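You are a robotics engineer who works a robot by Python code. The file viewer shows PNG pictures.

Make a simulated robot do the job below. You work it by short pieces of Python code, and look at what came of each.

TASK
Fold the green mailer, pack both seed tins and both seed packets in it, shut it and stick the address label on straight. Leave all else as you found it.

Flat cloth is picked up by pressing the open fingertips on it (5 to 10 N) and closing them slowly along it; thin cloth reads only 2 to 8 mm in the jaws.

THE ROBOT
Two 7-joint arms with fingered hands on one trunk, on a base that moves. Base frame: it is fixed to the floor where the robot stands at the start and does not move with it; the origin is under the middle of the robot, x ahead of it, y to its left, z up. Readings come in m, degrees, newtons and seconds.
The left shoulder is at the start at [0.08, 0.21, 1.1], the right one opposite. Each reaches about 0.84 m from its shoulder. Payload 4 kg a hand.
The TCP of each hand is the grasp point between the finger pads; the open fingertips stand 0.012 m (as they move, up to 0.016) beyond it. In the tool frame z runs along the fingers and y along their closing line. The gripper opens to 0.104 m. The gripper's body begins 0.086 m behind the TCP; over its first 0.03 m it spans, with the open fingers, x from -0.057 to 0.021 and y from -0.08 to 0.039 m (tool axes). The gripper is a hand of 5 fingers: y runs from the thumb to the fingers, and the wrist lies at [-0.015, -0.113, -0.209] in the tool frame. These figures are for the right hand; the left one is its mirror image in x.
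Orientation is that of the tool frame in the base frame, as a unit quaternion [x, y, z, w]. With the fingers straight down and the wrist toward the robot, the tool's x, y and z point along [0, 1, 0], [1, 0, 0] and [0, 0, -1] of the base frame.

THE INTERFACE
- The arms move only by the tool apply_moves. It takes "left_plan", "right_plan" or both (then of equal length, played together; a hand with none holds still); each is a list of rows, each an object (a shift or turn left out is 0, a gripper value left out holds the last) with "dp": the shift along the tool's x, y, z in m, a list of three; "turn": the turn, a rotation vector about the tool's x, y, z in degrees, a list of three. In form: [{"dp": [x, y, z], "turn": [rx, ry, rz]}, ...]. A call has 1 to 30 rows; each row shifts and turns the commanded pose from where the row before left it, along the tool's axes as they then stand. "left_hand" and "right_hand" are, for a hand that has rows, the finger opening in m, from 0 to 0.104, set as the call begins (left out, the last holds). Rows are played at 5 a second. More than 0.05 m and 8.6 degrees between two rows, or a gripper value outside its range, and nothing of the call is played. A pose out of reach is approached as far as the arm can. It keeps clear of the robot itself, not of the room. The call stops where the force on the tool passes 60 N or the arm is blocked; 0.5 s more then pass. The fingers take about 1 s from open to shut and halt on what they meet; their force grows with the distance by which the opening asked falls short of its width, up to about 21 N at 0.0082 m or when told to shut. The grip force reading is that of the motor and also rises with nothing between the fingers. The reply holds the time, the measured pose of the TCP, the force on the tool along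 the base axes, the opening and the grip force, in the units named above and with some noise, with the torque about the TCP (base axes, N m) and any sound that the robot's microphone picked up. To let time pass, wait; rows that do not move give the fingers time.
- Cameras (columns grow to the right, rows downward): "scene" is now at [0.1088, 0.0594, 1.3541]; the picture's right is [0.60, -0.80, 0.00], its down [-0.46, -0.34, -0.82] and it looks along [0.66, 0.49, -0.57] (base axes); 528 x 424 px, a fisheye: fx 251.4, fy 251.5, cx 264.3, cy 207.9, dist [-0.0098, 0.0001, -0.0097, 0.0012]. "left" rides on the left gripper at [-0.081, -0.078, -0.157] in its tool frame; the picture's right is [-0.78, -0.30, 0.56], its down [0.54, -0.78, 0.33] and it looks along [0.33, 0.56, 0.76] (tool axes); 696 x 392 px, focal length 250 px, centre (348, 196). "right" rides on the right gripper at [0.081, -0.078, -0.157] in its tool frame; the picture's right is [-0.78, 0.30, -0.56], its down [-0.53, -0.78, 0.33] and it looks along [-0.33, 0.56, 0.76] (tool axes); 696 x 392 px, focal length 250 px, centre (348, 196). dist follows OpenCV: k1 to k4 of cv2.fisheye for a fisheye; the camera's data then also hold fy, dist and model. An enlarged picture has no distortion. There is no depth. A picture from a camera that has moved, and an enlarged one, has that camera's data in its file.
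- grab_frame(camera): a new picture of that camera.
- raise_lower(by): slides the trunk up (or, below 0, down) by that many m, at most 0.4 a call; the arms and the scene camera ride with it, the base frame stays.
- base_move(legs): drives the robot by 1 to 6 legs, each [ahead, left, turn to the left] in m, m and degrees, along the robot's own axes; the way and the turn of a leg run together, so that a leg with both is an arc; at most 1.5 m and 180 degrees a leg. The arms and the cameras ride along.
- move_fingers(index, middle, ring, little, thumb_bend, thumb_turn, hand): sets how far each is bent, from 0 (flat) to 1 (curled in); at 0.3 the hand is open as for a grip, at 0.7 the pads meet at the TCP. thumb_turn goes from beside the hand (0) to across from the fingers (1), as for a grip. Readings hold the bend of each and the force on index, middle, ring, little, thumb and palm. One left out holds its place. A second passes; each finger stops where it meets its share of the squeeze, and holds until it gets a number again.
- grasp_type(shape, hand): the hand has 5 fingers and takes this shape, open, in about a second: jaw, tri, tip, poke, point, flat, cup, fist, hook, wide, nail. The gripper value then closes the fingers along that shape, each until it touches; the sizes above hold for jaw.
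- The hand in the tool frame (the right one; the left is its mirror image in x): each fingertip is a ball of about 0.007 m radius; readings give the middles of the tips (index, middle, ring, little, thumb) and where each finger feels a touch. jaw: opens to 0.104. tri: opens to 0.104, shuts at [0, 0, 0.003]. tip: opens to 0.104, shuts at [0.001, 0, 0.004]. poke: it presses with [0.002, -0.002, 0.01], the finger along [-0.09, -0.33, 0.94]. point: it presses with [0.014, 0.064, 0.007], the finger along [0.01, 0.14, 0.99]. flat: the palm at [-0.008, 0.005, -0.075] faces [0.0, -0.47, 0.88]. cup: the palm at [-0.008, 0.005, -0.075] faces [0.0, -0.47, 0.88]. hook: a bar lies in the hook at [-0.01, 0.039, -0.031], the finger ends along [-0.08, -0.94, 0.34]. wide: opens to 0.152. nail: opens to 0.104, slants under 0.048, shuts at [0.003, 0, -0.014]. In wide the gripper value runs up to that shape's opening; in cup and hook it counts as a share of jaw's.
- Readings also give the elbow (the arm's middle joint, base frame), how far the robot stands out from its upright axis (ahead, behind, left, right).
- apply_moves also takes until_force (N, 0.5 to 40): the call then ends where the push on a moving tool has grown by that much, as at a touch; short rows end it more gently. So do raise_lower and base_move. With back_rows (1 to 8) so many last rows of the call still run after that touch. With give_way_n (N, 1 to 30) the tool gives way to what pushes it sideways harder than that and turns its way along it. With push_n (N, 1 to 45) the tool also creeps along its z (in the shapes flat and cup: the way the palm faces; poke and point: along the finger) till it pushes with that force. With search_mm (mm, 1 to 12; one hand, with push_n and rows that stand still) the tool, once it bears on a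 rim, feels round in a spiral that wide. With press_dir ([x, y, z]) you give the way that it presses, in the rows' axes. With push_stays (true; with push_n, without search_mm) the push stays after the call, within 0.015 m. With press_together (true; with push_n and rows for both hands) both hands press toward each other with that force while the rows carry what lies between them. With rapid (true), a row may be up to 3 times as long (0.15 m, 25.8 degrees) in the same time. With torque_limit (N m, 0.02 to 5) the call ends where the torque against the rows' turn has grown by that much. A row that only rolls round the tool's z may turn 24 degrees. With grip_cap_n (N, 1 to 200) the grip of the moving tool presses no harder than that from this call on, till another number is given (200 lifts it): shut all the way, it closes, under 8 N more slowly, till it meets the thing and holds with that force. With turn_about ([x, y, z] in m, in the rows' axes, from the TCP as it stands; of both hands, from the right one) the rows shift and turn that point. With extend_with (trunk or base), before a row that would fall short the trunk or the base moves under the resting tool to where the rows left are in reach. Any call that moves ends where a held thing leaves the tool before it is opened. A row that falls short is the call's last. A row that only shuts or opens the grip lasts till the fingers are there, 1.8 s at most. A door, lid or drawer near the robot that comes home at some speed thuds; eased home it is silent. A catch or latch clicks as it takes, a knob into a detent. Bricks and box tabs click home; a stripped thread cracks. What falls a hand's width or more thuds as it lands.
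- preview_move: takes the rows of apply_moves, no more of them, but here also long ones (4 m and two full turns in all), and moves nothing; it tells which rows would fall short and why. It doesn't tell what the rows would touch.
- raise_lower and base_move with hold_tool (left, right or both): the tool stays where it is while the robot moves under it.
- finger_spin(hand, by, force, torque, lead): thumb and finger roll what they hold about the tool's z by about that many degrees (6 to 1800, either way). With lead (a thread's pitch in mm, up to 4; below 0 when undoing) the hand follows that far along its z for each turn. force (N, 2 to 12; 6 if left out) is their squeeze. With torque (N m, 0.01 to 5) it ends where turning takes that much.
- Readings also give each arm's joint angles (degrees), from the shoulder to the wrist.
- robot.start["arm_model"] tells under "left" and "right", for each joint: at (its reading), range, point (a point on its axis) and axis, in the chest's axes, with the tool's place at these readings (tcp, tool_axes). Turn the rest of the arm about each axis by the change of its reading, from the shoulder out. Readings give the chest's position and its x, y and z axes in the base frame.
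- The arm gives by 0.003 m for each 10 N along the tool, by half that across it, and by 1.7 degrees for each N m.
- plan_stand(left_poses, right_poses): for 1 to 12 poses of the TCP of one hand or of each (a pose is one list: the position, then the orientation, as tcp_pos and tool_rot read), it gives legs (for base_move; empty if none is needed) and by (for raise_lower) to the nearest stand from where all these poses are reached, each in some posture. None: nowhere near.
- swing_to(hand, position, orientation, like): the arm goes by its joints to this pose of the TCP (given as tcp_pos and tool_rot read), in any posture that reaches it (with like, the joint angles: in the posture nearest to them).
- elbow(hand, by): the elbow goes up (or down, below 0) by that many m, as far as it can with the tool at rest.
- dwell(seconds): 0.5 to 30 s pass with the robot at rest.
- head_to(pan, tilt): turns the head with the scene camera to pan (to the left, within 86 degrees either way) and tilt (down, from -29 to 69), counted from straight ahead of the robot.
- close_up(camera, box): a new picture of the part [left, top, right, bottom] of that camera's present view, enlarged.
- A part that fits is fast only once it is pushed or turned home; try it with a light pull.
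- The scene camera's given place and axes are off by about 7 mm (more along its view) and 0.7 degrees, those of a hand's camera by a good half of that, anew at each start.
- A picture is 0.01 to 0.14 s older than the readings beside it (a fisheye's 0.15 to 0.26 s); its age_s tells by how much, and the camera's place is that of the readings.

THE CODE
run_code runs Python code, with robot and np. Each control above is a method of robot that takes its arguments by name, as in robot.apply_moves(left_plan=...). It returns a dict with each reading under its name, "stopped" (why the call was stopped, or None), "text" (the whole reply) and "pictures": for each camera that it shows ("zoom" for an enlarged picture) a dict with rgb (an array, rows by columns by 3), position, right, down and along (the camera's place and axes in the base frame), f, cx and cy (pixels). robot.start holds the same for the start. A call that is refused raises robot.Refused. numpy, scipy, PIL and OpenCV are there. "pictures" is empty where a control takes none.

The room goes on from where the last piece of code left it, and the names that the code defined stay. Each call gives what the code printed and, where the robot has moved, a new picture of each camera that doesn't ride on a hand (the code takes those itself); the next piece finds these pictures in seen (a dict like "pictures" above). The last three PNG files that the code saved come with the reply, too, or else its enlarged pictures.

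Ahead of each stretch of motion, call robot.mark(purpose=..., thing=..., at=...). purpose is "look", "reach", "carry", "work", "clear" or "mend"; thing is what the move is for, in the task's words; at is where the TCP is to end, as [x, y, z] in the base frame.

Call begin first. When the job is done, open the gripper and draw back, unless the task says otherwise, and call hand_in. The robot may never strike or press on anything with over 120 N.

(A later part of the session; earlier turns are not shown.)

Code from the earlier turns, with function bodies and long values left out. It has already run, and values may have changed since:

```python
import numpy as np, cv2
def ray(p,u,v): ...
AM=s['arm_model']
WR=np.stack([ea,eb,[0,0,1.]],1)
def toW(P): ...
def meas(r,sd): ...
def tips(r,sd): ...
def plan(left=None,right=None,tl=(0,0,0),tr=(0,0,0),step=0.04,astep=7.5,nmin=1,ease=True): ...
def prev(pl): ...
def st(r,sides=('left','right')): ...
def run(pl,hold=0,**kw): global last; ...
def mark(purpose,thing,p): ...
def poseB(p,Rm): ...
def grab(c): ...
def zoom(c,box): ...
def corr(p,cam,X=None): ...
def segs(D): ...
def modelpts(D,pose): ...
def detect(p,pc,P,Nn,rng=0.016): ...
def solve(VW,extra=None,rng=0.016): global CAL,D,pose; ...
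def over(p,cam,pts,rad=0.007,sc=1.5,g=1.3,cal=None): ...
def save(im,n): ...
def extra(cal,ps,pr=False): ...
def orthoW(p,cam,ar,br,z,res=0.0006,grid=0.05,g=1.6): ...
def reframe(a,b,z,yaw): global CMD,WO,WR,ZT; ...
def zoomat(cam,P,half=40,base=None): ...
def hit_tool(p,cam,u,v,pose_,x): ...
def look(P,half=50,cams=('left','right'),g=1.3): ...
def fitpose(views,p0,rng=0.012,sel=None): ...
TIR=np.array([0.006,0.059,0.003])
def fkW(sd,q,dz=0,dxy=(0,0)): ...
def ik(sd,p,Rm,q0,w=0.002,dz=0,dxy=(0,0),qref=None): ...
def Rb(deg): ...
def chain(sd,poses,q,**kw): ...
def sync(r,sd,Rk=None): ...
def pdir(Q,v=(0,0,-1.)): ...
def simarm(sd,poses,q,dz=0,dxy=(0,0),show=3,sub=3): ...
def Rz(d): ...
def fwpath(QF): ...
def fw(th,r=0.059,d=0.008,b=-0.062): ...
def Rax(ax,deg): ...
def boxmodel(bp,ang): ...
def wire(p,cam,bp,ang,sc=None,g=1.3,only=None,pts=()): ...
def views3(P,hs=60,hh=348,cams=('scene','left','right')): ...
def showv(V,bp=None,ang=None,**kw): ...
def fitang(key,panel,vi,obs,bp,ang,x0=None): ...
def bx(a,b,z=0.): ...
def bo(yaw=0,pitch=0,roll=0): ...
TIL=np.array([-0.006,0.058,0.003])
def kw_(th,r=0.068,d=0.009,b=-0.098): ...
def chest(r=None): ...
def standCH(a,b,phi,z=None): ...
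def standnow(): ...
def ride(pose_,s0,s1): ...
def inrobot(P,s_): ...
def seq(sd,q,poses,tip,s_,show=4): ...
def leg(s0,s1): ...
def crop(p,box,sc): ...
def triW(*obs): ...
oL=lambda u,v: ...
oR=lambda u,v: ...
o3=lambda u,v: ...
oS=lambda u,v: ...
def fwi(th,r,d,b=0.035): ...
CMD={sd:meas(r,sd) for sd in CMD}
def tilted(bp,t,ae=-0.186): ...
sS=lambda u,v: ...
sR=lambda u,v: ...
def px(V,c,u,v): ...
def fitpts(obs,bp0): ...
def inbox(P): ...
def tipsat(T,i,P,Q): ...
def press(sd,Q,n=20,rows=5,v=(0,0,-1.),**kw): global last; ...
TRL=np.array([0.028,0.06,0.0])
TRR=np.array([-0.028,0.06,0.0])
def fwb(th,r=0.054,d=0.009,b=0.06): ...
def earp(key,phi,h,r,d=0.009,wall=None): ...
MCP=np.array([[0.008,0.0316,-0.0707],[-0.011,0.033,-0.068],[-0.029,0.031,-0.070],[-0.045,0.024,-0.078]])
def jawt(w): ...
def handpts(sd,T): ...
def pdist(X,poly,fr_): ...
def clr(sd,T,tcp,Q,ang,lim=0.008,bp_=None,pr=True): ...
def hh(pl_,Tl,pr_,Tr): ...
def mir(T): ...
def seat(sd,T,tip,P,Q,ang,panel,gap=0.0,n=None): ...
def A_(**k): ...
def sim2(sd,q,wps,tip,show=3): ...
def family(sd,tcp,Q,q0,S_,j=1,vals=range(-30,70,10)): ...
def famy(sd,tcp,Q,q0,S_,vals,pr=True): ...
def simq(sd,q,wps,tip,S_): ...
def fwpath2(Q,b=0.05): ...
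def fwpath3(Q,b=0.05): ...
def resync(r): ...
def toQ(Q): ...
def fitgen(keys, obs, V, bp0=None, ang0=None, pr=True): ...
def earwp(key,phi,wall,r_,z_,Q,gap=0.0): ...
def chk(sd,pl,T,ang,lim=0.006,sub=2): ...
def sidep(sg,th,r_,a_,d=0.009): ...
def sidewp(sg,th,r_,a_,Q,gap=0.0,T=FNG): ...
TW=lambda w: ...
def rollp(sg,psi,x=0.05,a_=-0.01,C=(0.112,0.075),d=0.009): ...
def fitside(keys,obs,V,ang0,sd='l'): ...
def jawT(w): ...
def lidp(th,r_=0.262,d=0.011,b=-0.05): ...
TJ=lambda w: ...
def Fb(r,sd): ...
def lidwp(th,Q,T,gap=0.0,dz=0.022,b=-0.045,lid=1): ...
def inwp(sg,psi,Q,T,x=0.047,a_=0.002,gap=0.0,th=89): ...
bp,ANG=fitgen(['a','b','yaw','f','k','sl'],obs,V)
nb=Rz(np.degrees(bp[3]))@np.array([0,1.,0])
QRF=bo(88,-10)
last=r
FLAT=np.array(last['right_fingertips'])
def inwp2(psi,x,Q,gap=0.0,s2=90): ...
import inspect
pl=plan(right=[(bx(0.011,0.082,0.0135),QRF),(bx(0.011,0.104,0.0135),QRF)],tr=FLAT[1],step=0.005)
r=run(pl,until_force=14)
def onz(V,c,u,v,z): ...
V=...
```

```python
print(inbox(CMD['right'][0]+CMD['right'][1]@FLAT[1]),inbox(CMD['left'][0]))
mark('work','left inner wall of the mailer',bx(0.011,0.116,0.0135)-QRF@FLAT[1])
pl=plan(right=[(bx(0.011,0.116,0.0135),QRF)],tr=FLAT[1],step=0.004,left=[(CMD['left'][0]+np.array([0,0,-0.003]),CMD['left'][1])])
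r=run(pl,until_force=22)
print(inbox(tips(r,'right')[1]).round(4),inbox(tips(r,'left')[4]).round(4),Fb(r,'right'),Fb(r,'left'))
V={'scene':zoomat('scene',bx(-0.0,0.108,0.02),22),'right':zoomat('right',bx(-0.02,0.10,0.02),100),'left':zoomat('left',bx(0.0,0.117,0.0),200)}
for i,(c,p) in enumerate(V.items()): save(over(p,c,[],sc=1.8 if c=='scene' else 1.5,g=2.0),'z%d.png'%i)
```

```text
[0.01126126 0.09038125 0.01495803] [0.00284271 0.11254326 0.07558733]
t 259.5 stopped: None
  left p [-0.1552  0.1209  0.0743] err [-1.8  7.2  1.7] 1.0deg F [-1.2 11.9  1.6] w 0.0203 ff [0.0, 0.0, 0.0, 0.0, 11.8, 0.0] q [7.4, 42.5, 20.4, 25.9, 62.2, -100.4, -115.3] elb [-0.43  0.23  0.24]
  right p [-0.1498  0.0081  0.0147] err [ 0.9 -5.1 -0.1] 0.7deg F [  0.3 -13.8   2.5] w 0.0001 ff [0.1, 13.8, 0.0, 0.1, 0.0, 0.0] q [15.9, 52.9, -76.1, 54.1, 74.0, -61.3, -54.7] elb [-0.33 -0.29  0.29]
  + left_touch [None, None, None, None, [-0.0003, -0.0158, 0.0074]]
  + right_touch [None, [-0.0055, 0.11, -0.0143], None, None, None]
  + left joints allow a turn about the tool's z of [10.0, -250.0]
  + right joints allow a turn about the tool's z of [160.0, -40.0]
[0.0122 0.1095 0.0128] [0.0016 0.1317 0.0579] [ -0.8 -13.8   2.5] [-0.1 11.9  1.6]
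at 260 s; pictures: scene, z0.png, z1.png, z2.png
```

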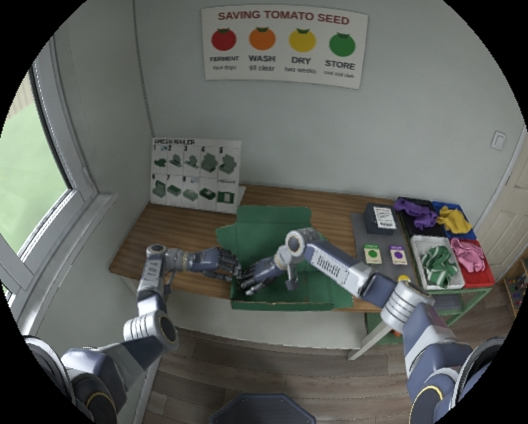

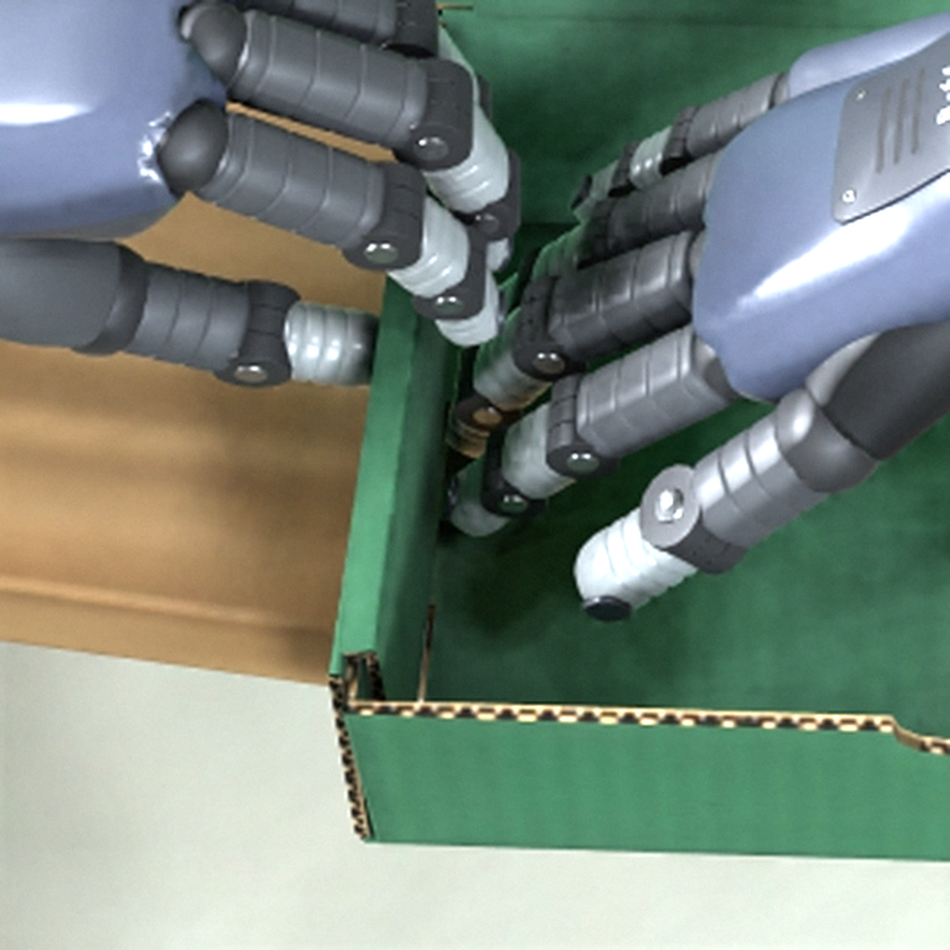

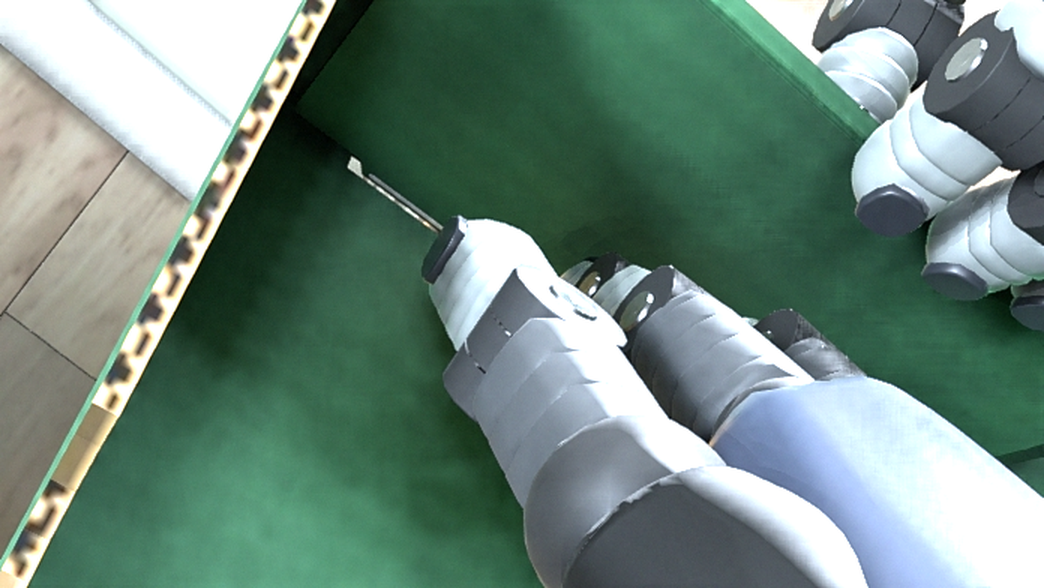

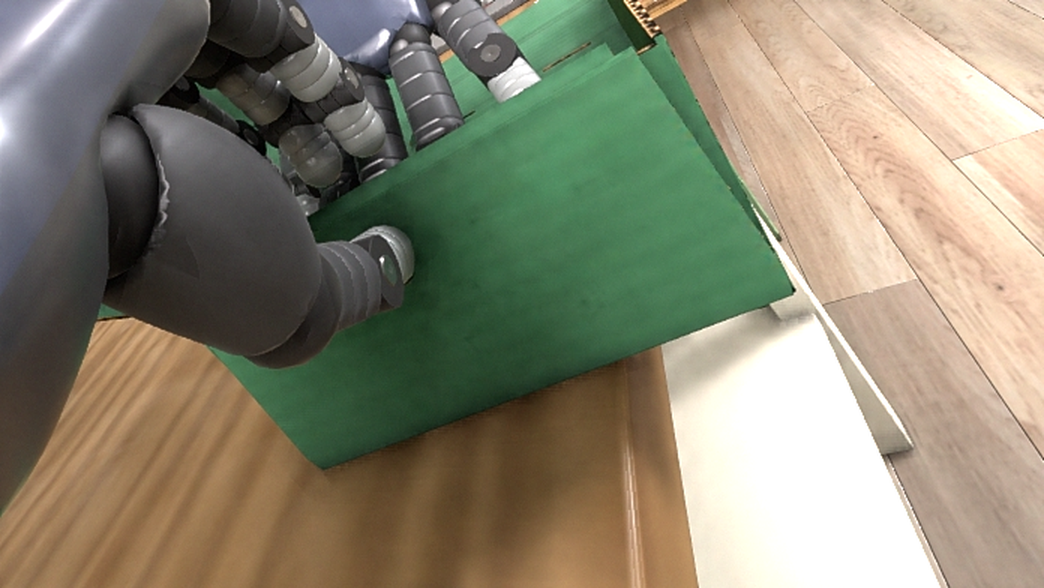

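```python
print(last['text'])
V={'scene':zoomat('scene',bx(-0.0,0.112,0.0),14),'right':zoomat('right',bx(-0.045,0.113,0.002),35)}
for i,(c,p) in enumerate(V.items()): save(over(p,c,[],sc=1.8 if c=='scene' else 1.5,g=2.2),'z%d.png'%i)
```

```text
time: 259.5
left_tcp_pos: [0.3291, 0.7429, 0.8753]
left_tool_rot: [0.885, 0.262, 0.111, 0.368]
left_contact_force: [-5.7, 10.5, 1.6]
left_wrist_torque: [0.18, 0.08, -0.01]
left_width: 0.0203
left_gripper_force: 0.0
left_shape: jaw
left_bend: [0.64, 0.64, 0.66, 0.67, 0.62, 1.0]
left_finger forces: [0.0, 0.0, 0.0, 0.0, 11.8, 0.0]
left_fingertips: [[-0.0061, 0.016, 0.0032], [0.0112, 0.0149, 0.0033], [0.0272, 0.0131, 0.0001], [0.0431, 0.0139, -0.012], [0.001, -0.02, 0.0032]]
left_touch: [-, -, -, -, [-0.0003, -0.0158, 0.0074]]
left_joint angles: [7.4, 42.5, 20.4, 25.9, 62.2, -100.4, -115.3]
left_elbow: [0.0316, 0.7301, 1.0425]
right_tcp_pos: [0.378, 0.6411, 0.8157]
right_tool_rot: [-0.217, 0.972, -0.088, 0.02]
right_contact_force: [5.7, -12.6, 2.5]
right_wrist_torque: [0.28, 0.12, -0.11]
right_width: 0.0001
right_gripper_force: 0.0
right_shape: flat
right_bend: [0.0, 0.03, 0.0, 0.0, 0.7, 0.0]
right_finger forces: [0.1, 13.8, 0.0, 0.1, 0.0, 0.0]
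right_fingertips: [[0.0119, 0.0958, -0.0234], [-0.0101, 0.1018, -0.0167], [-0.0314, 0.0976, -0.0241], [-0.0554, 0.0758, -0.0362], [0.0399, 0.0566, -0.047]]
right_touch: [-, [-0.0055, 0.11, -0.0143], -, -, -]
right_joint angles: [15.9, 52.9, -76.1, 54.1, 74.0, -61.3, -54.7]
right_elbow: [0.3241, 0.2989, 1.0927]
left joints allow a turn about the tool's z of: [10.0, -250.0]
right joints allow a turn about the tool's z of: [160.0, -40.0]
trunk travel left (down, up): [-0.651, 0.189]
robot x, y, heading: [-0.0816, 0.3961, 31.1]
stands out: [0.595, 0.27, 0.358, 0.369]
chest position: [-0.0812, 0.3973, 1.2758]
chest axes: [[0.8583, 0.5132, -0.0024], [-0.5132, 0.8583, 0.0001], [0.0021, 0.0012, 1.0]]
head pan, tilt: [0.0, 42.0]
at 260 s; pictures: z0.png, z1.png
```

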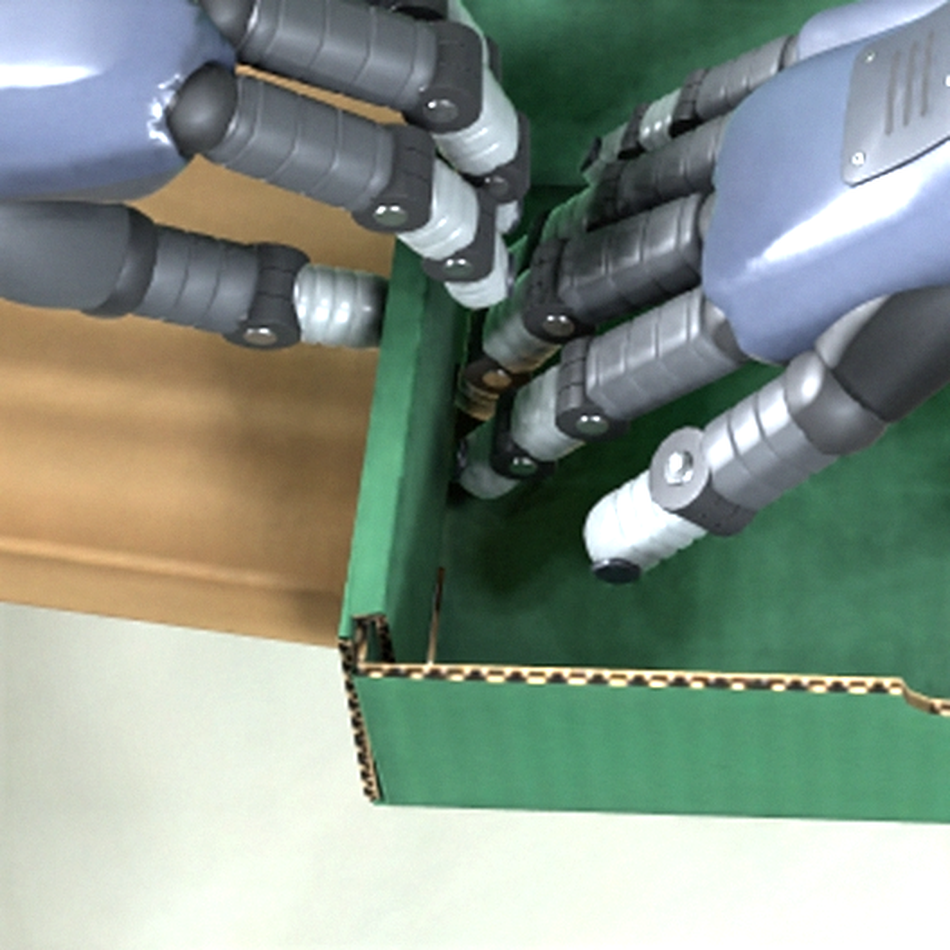

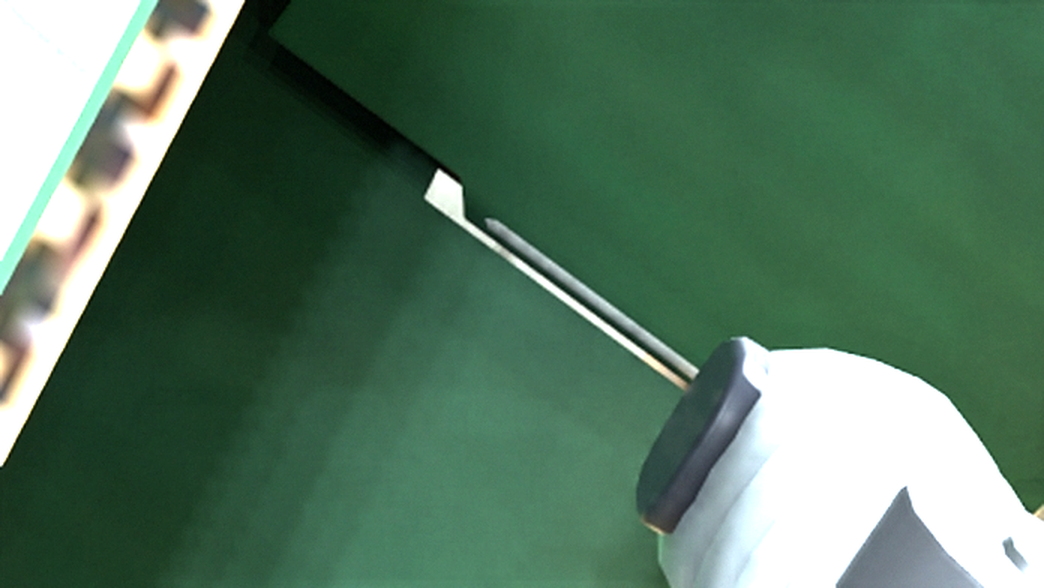

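```python
print([inbox(t).round(4) for t in tips(last,'left')])
mark('work','left inner wall of the mailer',meas(last,'left')[0])
r=robot.move_fingers(index=0.72,middle=0.72,ring=0.72,hand='left'); last=r; st(r)
print([inbox(t).round(4) for t in tips(r,'left')],r['left_bend'])
print([l for l in r['text'].split('\n') if 'sound' in l.lower() or 'click' in l.lower() or 'micro' in l.lower()])
V={'scene':zoomat('scene',bx(-0.0,0.112,0.02),22),'right':zoomat('right',bx(-0.045,0.113,0.002),35),'left':zoomat('left',bx(0.0,0.117,0.06),150)}
for i,(c,p) in enumerate(V.items()): save(over(p,c,[],sc=1.8 if c=='scene' else 1.5,g=2.0),'z%d.png'%i)
```

```text
[array([-0.0032,  0.1058,  0.0834]), array([0.0139, 0.1081, 0.0826]), array([0.0295, 0.1131, 0.0836]), array([0.0446, 0.1225, 0.0928]), array([0.0016, 0.1317, 0.0579])]
t 260.8 stopped: None
  left p [-0.1554  0.1215  0.0786] err [-2.   7.7  6. ] 1.0deg F [-1.3 10.   8.3] w 0.0107 ff [2.5, 5.0, 2.7, 0.0, 20.2, 0.0] q [7.3, 42.6, 20.3, 26.3, 62.2, -100.7, -115.0] elb [-0.44  0.22  0.24]
  right p [-0.15    0.0093  0.0144] err [ 0.7 -3.9 -0.4] 1.0deg F [  1.2 -12.9  -0.2] w 0.0001 ff [0.0, 12.3, 0.0, 0.1, 0.0, 0.0] q [15.6, 53.0, -76.3, 53.9, 73.7, -61.3, -54.2] elb [-0.33 -0.28  0.29]
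  + left_mean force [-5.83, 9.65, 4.47]
  + left_touch [[-0.0036, -0.0035, -0.0003], [0.0124, -0.0043, 0.0], [0.0312, -0.0038, 0.0025], None, [0.0, -0.0208, 0.0071]]
  + right_mean force [6.19, -11.88, 1.9]
  + right_touch [None, [-0.0078, 0.1127, -0.0169], None, None, None]
[array([-0.0029,  0.1182,  0.0789]), array([0.0135, 0.1208, 0.08  ]), array([0.0279, 0.1261, 0.0822]), array([0.0444, 0.1228, 0.0972]), array([0.0007, 0.1342, 0.06  ])] [0.72, 0.73, 0.73, 0.67, 0.58, 1.0]
[]
at 261 s; pictures: scene, z0.png, z1.png, z2.png
```

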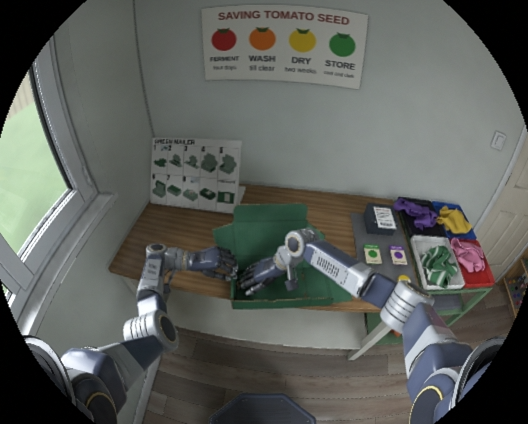

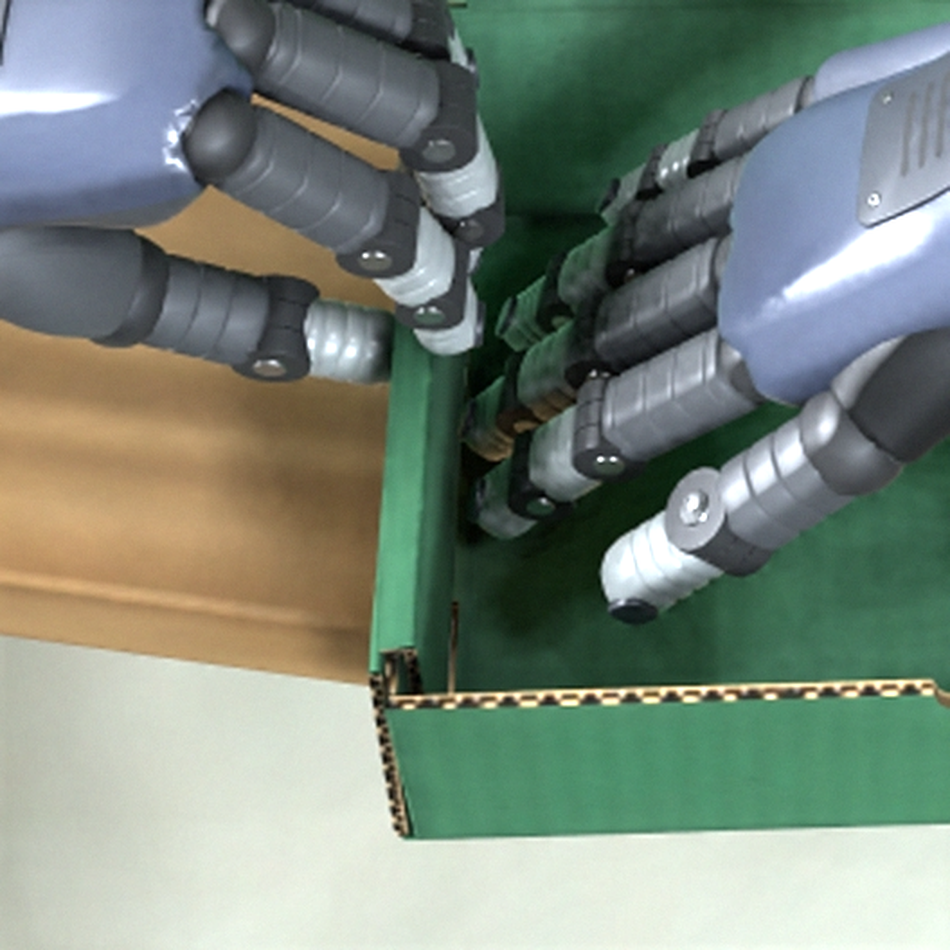

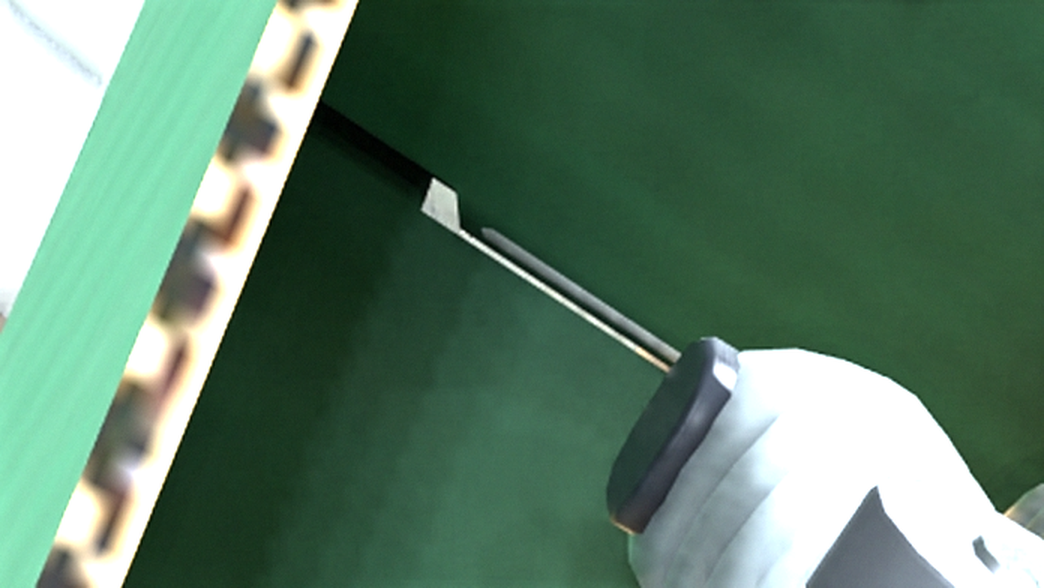

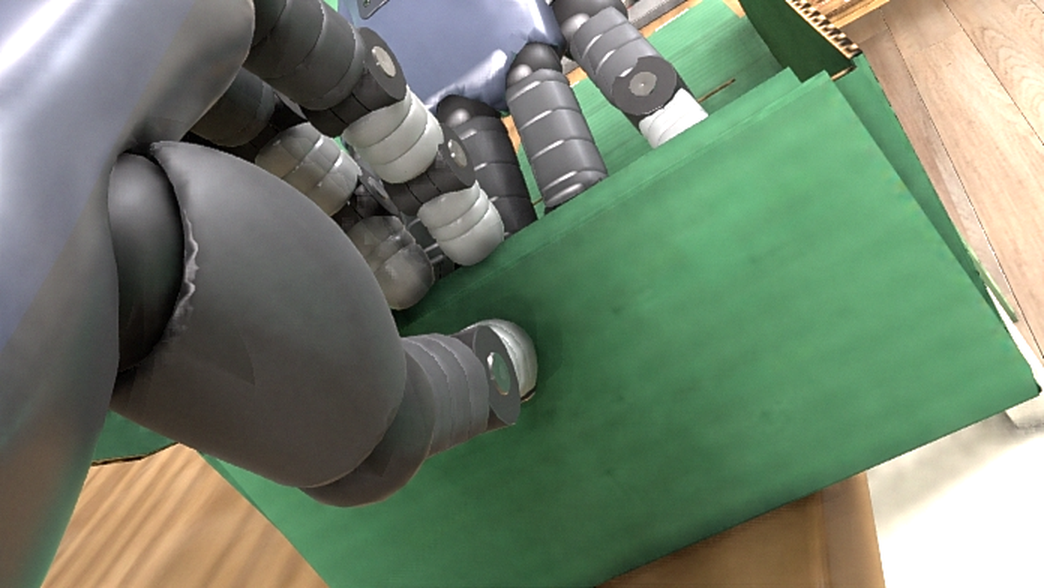

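```python
def snd(r): return [l for l in r['text'].split('\n') if any(k in l.lower() for k in ('sound','click','micro','thud','heard'))]
mark('work','left inner wall of the mailer',CMD['left'][0]+np.array([0,0,-0.012]))
pl=plan(left=[(CMD['left'][0]+np.array([0,0,-0.012]),CMD['left'][1])],right=[(CMD['right'][0]+np.array([0,0,-0.002])-nb*0.004,CMD['right'][1])],step=0.003)
r=run(pl,until_force=25); print(snd(r))
print([inbox(t).round(4) for t in tips(r,'left')],r['left_bend'])
V={'scene':zoomat('scene',bx(-0.0,0.112,0.02),22),'right':zoomat('right',bx(-0.045,0.116,0.002),35),'left':zoomat('left',bx(0.0,0.117,0.06),150)}
for i,(c,p) in enumerate(V.items()): save(over(p,c,[],sc=1.8 if c=='scene' else 1.5,g=2.0),'z%d.png'%i)
```

```text
t 262.3 stopped: None
  left p [-0.1547  0.1239  0.0734] err [-1.3 10.1 12.8] 1.4deg F [-7.5  9.2 24.8] w 0.0099 ff [4.5, 4.7, 15.9, 0.1, 14.2, 0.0] q [8.6, 43.8, 20.2, 22.4, 62.1, -100.1, -118.2] elb [-0.43  0.23  0.24]
  right p [-0.1499  0.0074  0.0126] err [ 0.5 -1.9 -0.2] 1.5deg F [ 2.8 -9.4 -1.3] w 0.0001 ff [0.0, 9.5, 0.0, 0.0, 0.0, 0.0] q [15.4, 53.0, -76.3, 53.2, 73.5, -61.2, -54.3] elb [-0.33 -0.28  0.29]
  + left_touch [[-0.0063, 0.0027, 0.0021], [0.0108, 0.002, 0.0011], [0.0268, 0.0013, 0.0009], None, [-0.0003, -0.0151, 0.006]]
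  + right_touch [None, [-0.0074, 0.1138, -0.0191], None, None, None]
  + left joints allow a turn about the tool's z of [10.0, -250.0]
  + right joints allow a turn about the tool's z of [160.0, -40.0]
  + heard click, click
['heard: click, click']
[array([-0.0028,  0.1156,  0.0759]), array([0.0145, 0.1171, 0.0757]), array([0.029 , 0.124 , 0.0802]), array([0.045 , 0.1255, 0.0927]), array([0.0019, 0.1335, 0.0592])] [0.71, 0.71, 0.72, 0.66, 0.62, 1.0]
at 262 s; pictures: scene, z0.png, z1.png, z2.png
```

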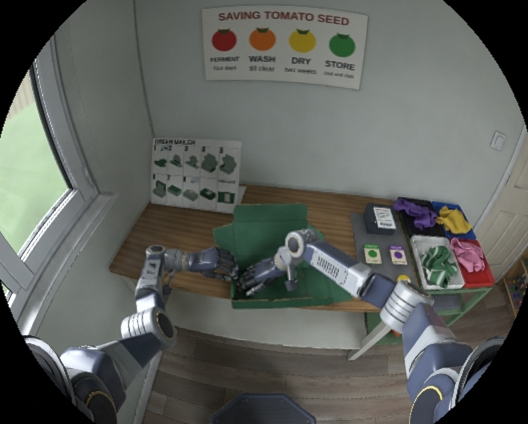

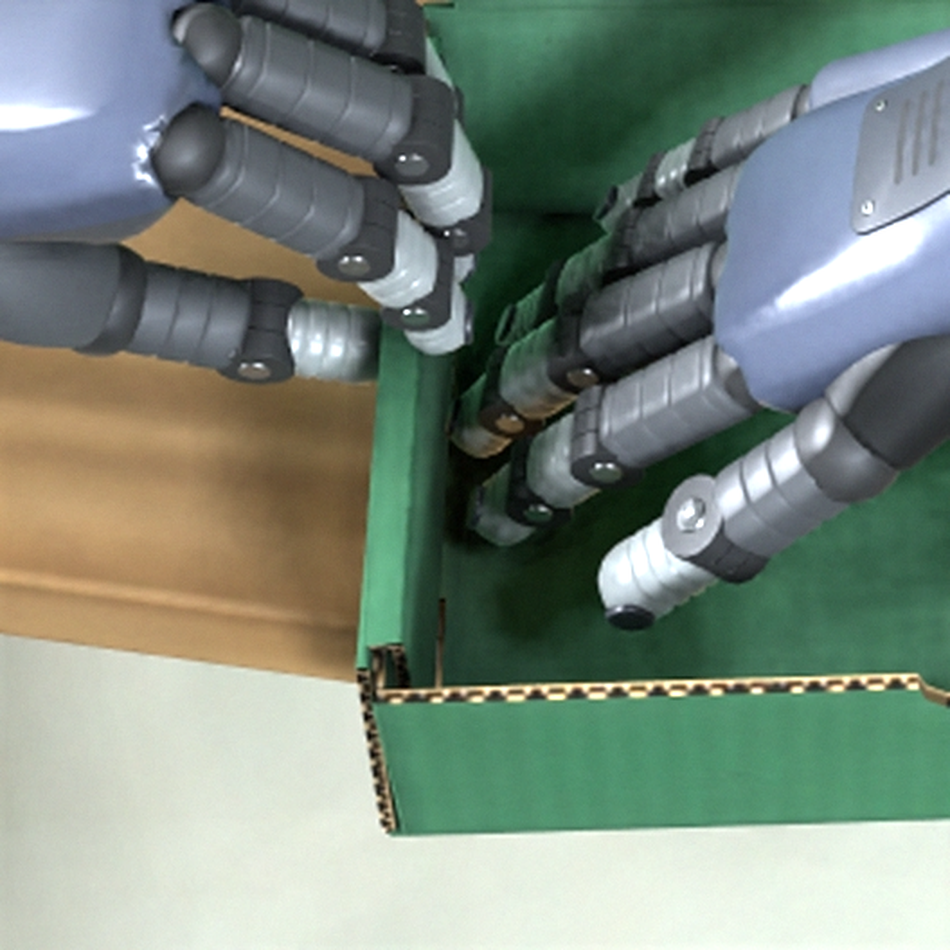

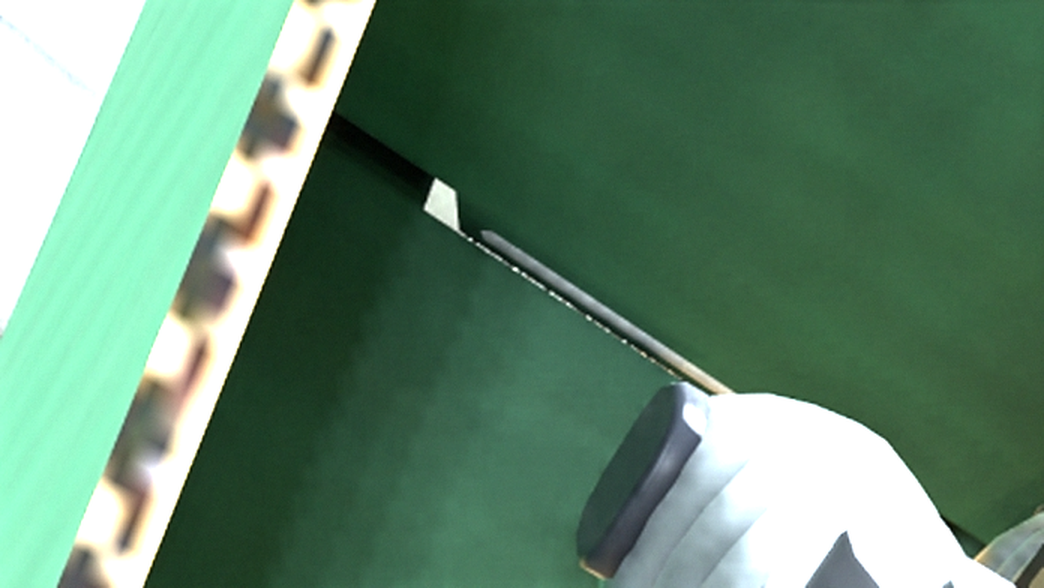

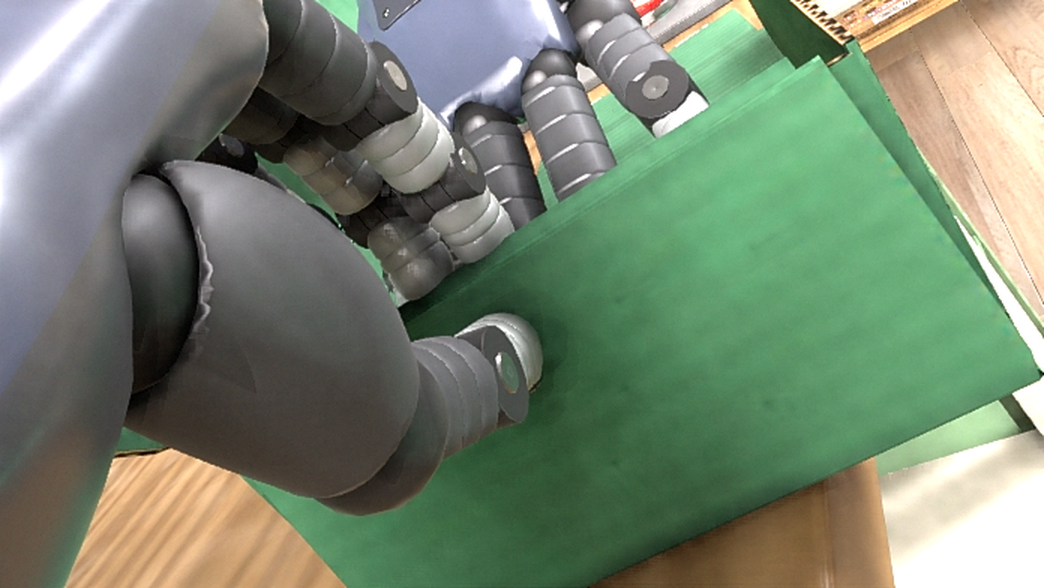

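```python
import linecache
fn=inspect.getsourcefile(inwp2) or inwp2.__code__.co_filename
print(fn, snd.__code__.co_filename, earwp.__code__.co_filename, sidewp.__code__.co_filename, rollp.__code__.co_filename, inwp.__code__.co_filename, lidwp.__code__.co_filename)
print(TIL,TIR,TRL,TRR)
```

```text
code145 code156 code101 code107 code112 code137 code130
[-0.006  0.058  0.003] [0.006 0.059 0.003] [0.028 0.06  0.   ] [-0.028  0.06   0.   ]
at 262 s; pictures: none, as the robot has not moved
```

```python
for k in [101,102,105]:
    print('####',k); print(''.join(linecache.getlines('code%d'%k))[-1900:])
V={'scene':zoomat('scene',bx(0.0,-0.06,0.04),85),'right':grab('right')}
bpg=bp.copy(); bpg[3]+=np.radians(4); bpg[:2]+=(nb*0.009)[:2]
ANG.update(s2l=90,s3l=90,sl=90)
showv(V,bpg,ANG)
```

```text
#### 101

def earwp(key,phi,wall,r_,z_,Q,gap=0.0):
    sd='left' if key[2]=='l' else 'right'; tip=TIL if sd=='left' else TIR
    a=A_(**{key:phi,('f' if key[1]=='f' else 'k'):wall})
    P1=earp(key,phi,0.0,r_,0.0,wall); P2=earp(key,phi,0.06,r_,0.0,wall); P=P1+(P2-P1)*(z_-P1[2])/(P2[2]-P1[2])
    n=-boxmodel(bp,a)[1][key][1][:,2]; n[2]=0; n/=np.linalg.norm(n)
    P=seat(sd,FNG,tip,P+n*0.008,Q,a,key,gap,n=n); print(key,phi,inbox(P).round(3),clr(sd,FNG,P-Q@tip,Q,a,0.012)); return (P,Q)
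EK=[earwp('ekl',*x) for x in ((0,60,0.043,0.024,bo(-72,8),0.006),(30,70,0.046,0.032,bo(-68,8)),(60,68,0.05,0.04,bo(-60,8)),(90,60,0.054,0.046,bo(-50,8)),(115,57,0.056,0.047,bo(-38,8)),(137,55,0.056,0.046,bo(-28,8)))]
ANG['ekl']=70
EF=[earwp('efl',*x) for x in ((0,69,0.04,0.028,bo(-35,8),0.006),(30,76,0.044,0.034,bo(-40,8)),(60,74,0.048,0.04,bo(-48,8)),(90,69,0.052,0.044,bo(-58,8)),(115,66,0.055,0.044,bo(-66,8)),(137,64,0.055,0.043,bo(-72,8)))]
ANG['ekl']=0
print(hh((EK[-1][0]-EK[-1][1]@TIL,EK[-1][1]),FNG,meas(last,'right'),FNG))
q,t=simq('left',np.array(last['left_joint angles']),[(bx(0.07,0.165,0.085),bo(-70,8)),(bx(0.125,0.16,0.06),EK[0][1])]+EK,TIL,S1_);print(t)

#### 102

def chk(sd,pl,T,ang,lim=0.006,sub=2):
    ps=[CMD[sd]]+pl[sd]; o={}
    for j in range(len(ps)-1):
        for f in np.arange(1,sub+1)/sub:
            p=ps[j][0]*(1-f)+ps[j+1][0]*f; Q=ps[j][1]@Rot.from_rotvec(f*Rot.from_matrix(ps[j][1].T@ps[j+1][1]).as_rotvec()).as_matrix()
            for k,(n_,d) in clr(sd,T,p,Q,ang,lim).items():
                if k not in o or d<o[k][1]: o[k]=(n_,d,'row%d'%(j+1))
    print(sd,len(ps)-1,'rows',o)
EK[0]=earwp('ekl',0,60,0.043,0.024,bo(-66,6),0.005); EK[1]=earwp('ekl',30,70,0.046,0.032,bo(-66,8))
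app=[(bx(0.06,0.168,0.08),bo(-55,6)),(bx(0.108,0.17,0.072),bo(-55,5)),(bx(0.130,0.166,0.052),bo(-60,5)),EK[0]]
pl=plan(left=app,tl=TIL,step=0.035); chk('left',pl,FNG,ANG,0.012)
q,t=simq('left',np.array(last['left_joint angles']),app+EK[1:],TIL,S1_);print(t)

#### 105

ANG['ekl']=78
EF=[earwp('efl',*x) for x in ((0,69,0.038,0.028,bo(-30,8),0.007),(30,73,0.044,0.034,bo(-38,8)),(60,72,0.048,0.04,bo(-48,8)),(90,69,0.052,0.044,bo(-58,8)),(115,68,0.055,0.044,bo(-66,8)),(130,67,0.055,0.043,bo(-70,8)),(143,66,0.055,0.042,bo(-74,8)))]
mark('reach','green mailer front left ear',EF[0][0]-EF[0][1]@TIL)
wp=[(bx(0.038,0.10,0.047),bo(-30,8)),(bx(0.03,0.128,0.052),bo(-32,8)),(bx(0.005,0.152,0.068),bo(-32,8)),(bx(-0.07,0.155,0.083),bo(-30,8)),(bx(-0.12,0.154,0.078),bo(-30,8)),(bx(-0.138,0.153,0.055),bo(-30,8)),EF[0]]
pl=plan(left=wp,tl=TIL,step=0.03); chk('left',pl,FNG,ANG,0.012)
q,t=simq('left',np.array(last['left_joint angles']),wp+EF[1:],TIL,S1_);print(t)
at 262 s; pictures: z0.png, z1.png
```

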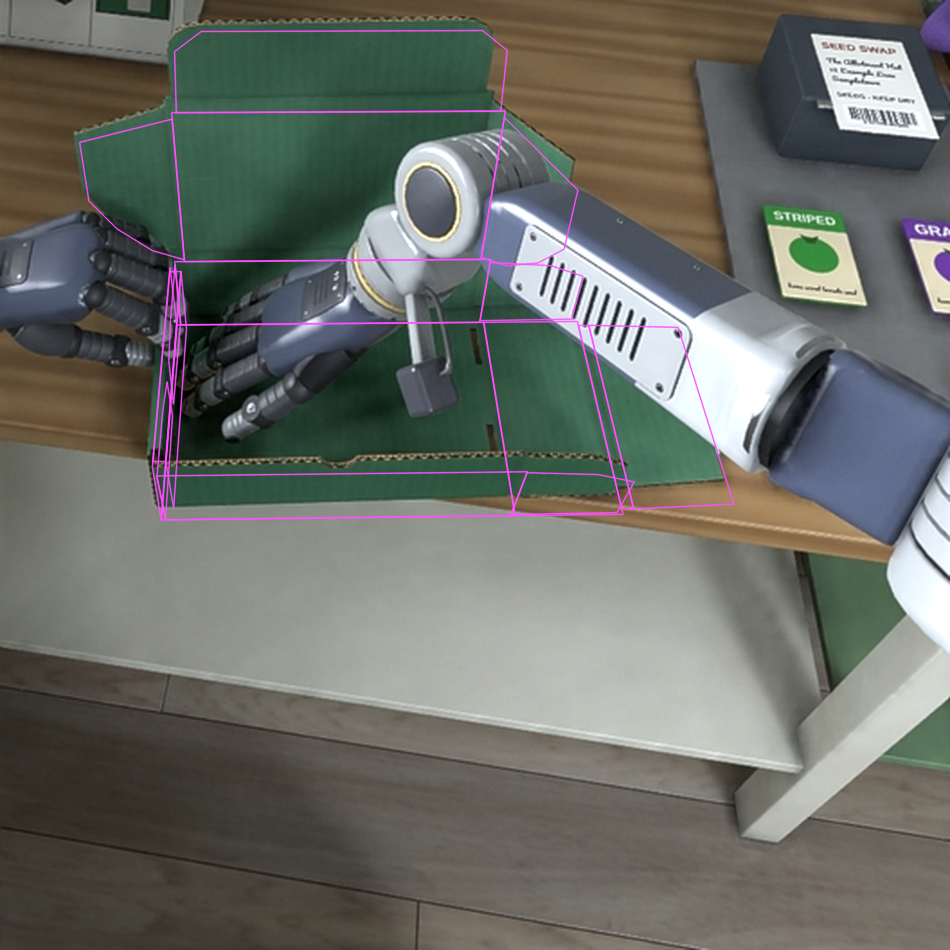

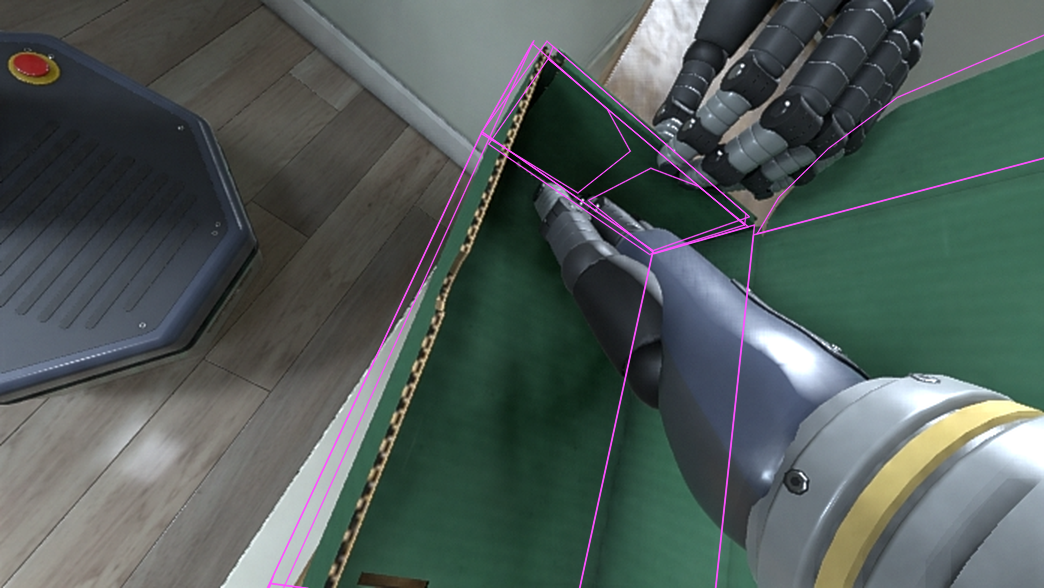

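```python
obs=[('fr','scene',491,438),('kr','scene',477,346),('Rf','scene',721,480),(('base',3),'scene',157,506),(('front',1,2),'scene',250,462),(('front',1,2),'scene',480,458),(('base',0,3),'scene',400,501),
     (('lid',2),'scene',167,98),(('lid',1),'scene',493,90),('fr','right',394,584),(('front',1,2),'right',345,555),(('front',1,2),'right',510,140),(('tuck',2,3),'scene',330,21)]
bp,ANG=fitgen(['a','b','yaw','f','k'],obs,V,bp0=bpg)
nf=Rz(np.degrees(bp[3]))@np.array([-1.,0,0]); nb=Rz(np.degrees(bp[3]))@np.array([0,1.,0])
print(bp,[inbox(t).round(3) for t in tips(last,'left')],[inbox(t).round(3) for t in tips(last,'right')]); print(MCP); print(AM['right']['range'])
showv(V,bp,ANG)
```

```text
{'a': -137.0, 'b': 14.5, 'yaw': 10.0, 'f': 84.4, 'k': 85.3} res [3.0, 1.2, 1.1, 1.3, 0.1, 0.9, 0.7, 0.5, 1.3, 2.5, 0.4, 0.0, 2.4]
[-0.13695429  0.01446422  0.0015      0.17429792] [array([-0.004,  0.104,  0.076]), array([0.013, 0.104, 0.076]), array([0.028, 0.11 , 0.08 ]), array([0.044, 0.11 , 0.093]), array([0.002, 0.122, 0.059])] [array([-0.012,  0.095,  0.017]), array([0.013, 0.102, 0.012]), array([0.031, 0.09 , 0.017]), array([0.052, 0.068, 0.034]), array([-0.044,  0.065,  0.048])]
[[ 0.008   0.0316 -0.0707]
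 [-0.011   0.033  -0.068 ]
 [-0.029   0.031  -0.07  ]
 [-0.045   0.024  -0.078 ]]
[[-107.0, 107.0], [-66.0, 124.0], [-147.0, 147.0], [2.0, 147.0], [-164.0, 164.0], [-115.0, 115.0], [-172.0, 172.0]]
at 262 s; pictures: z0.png, z1.png
```

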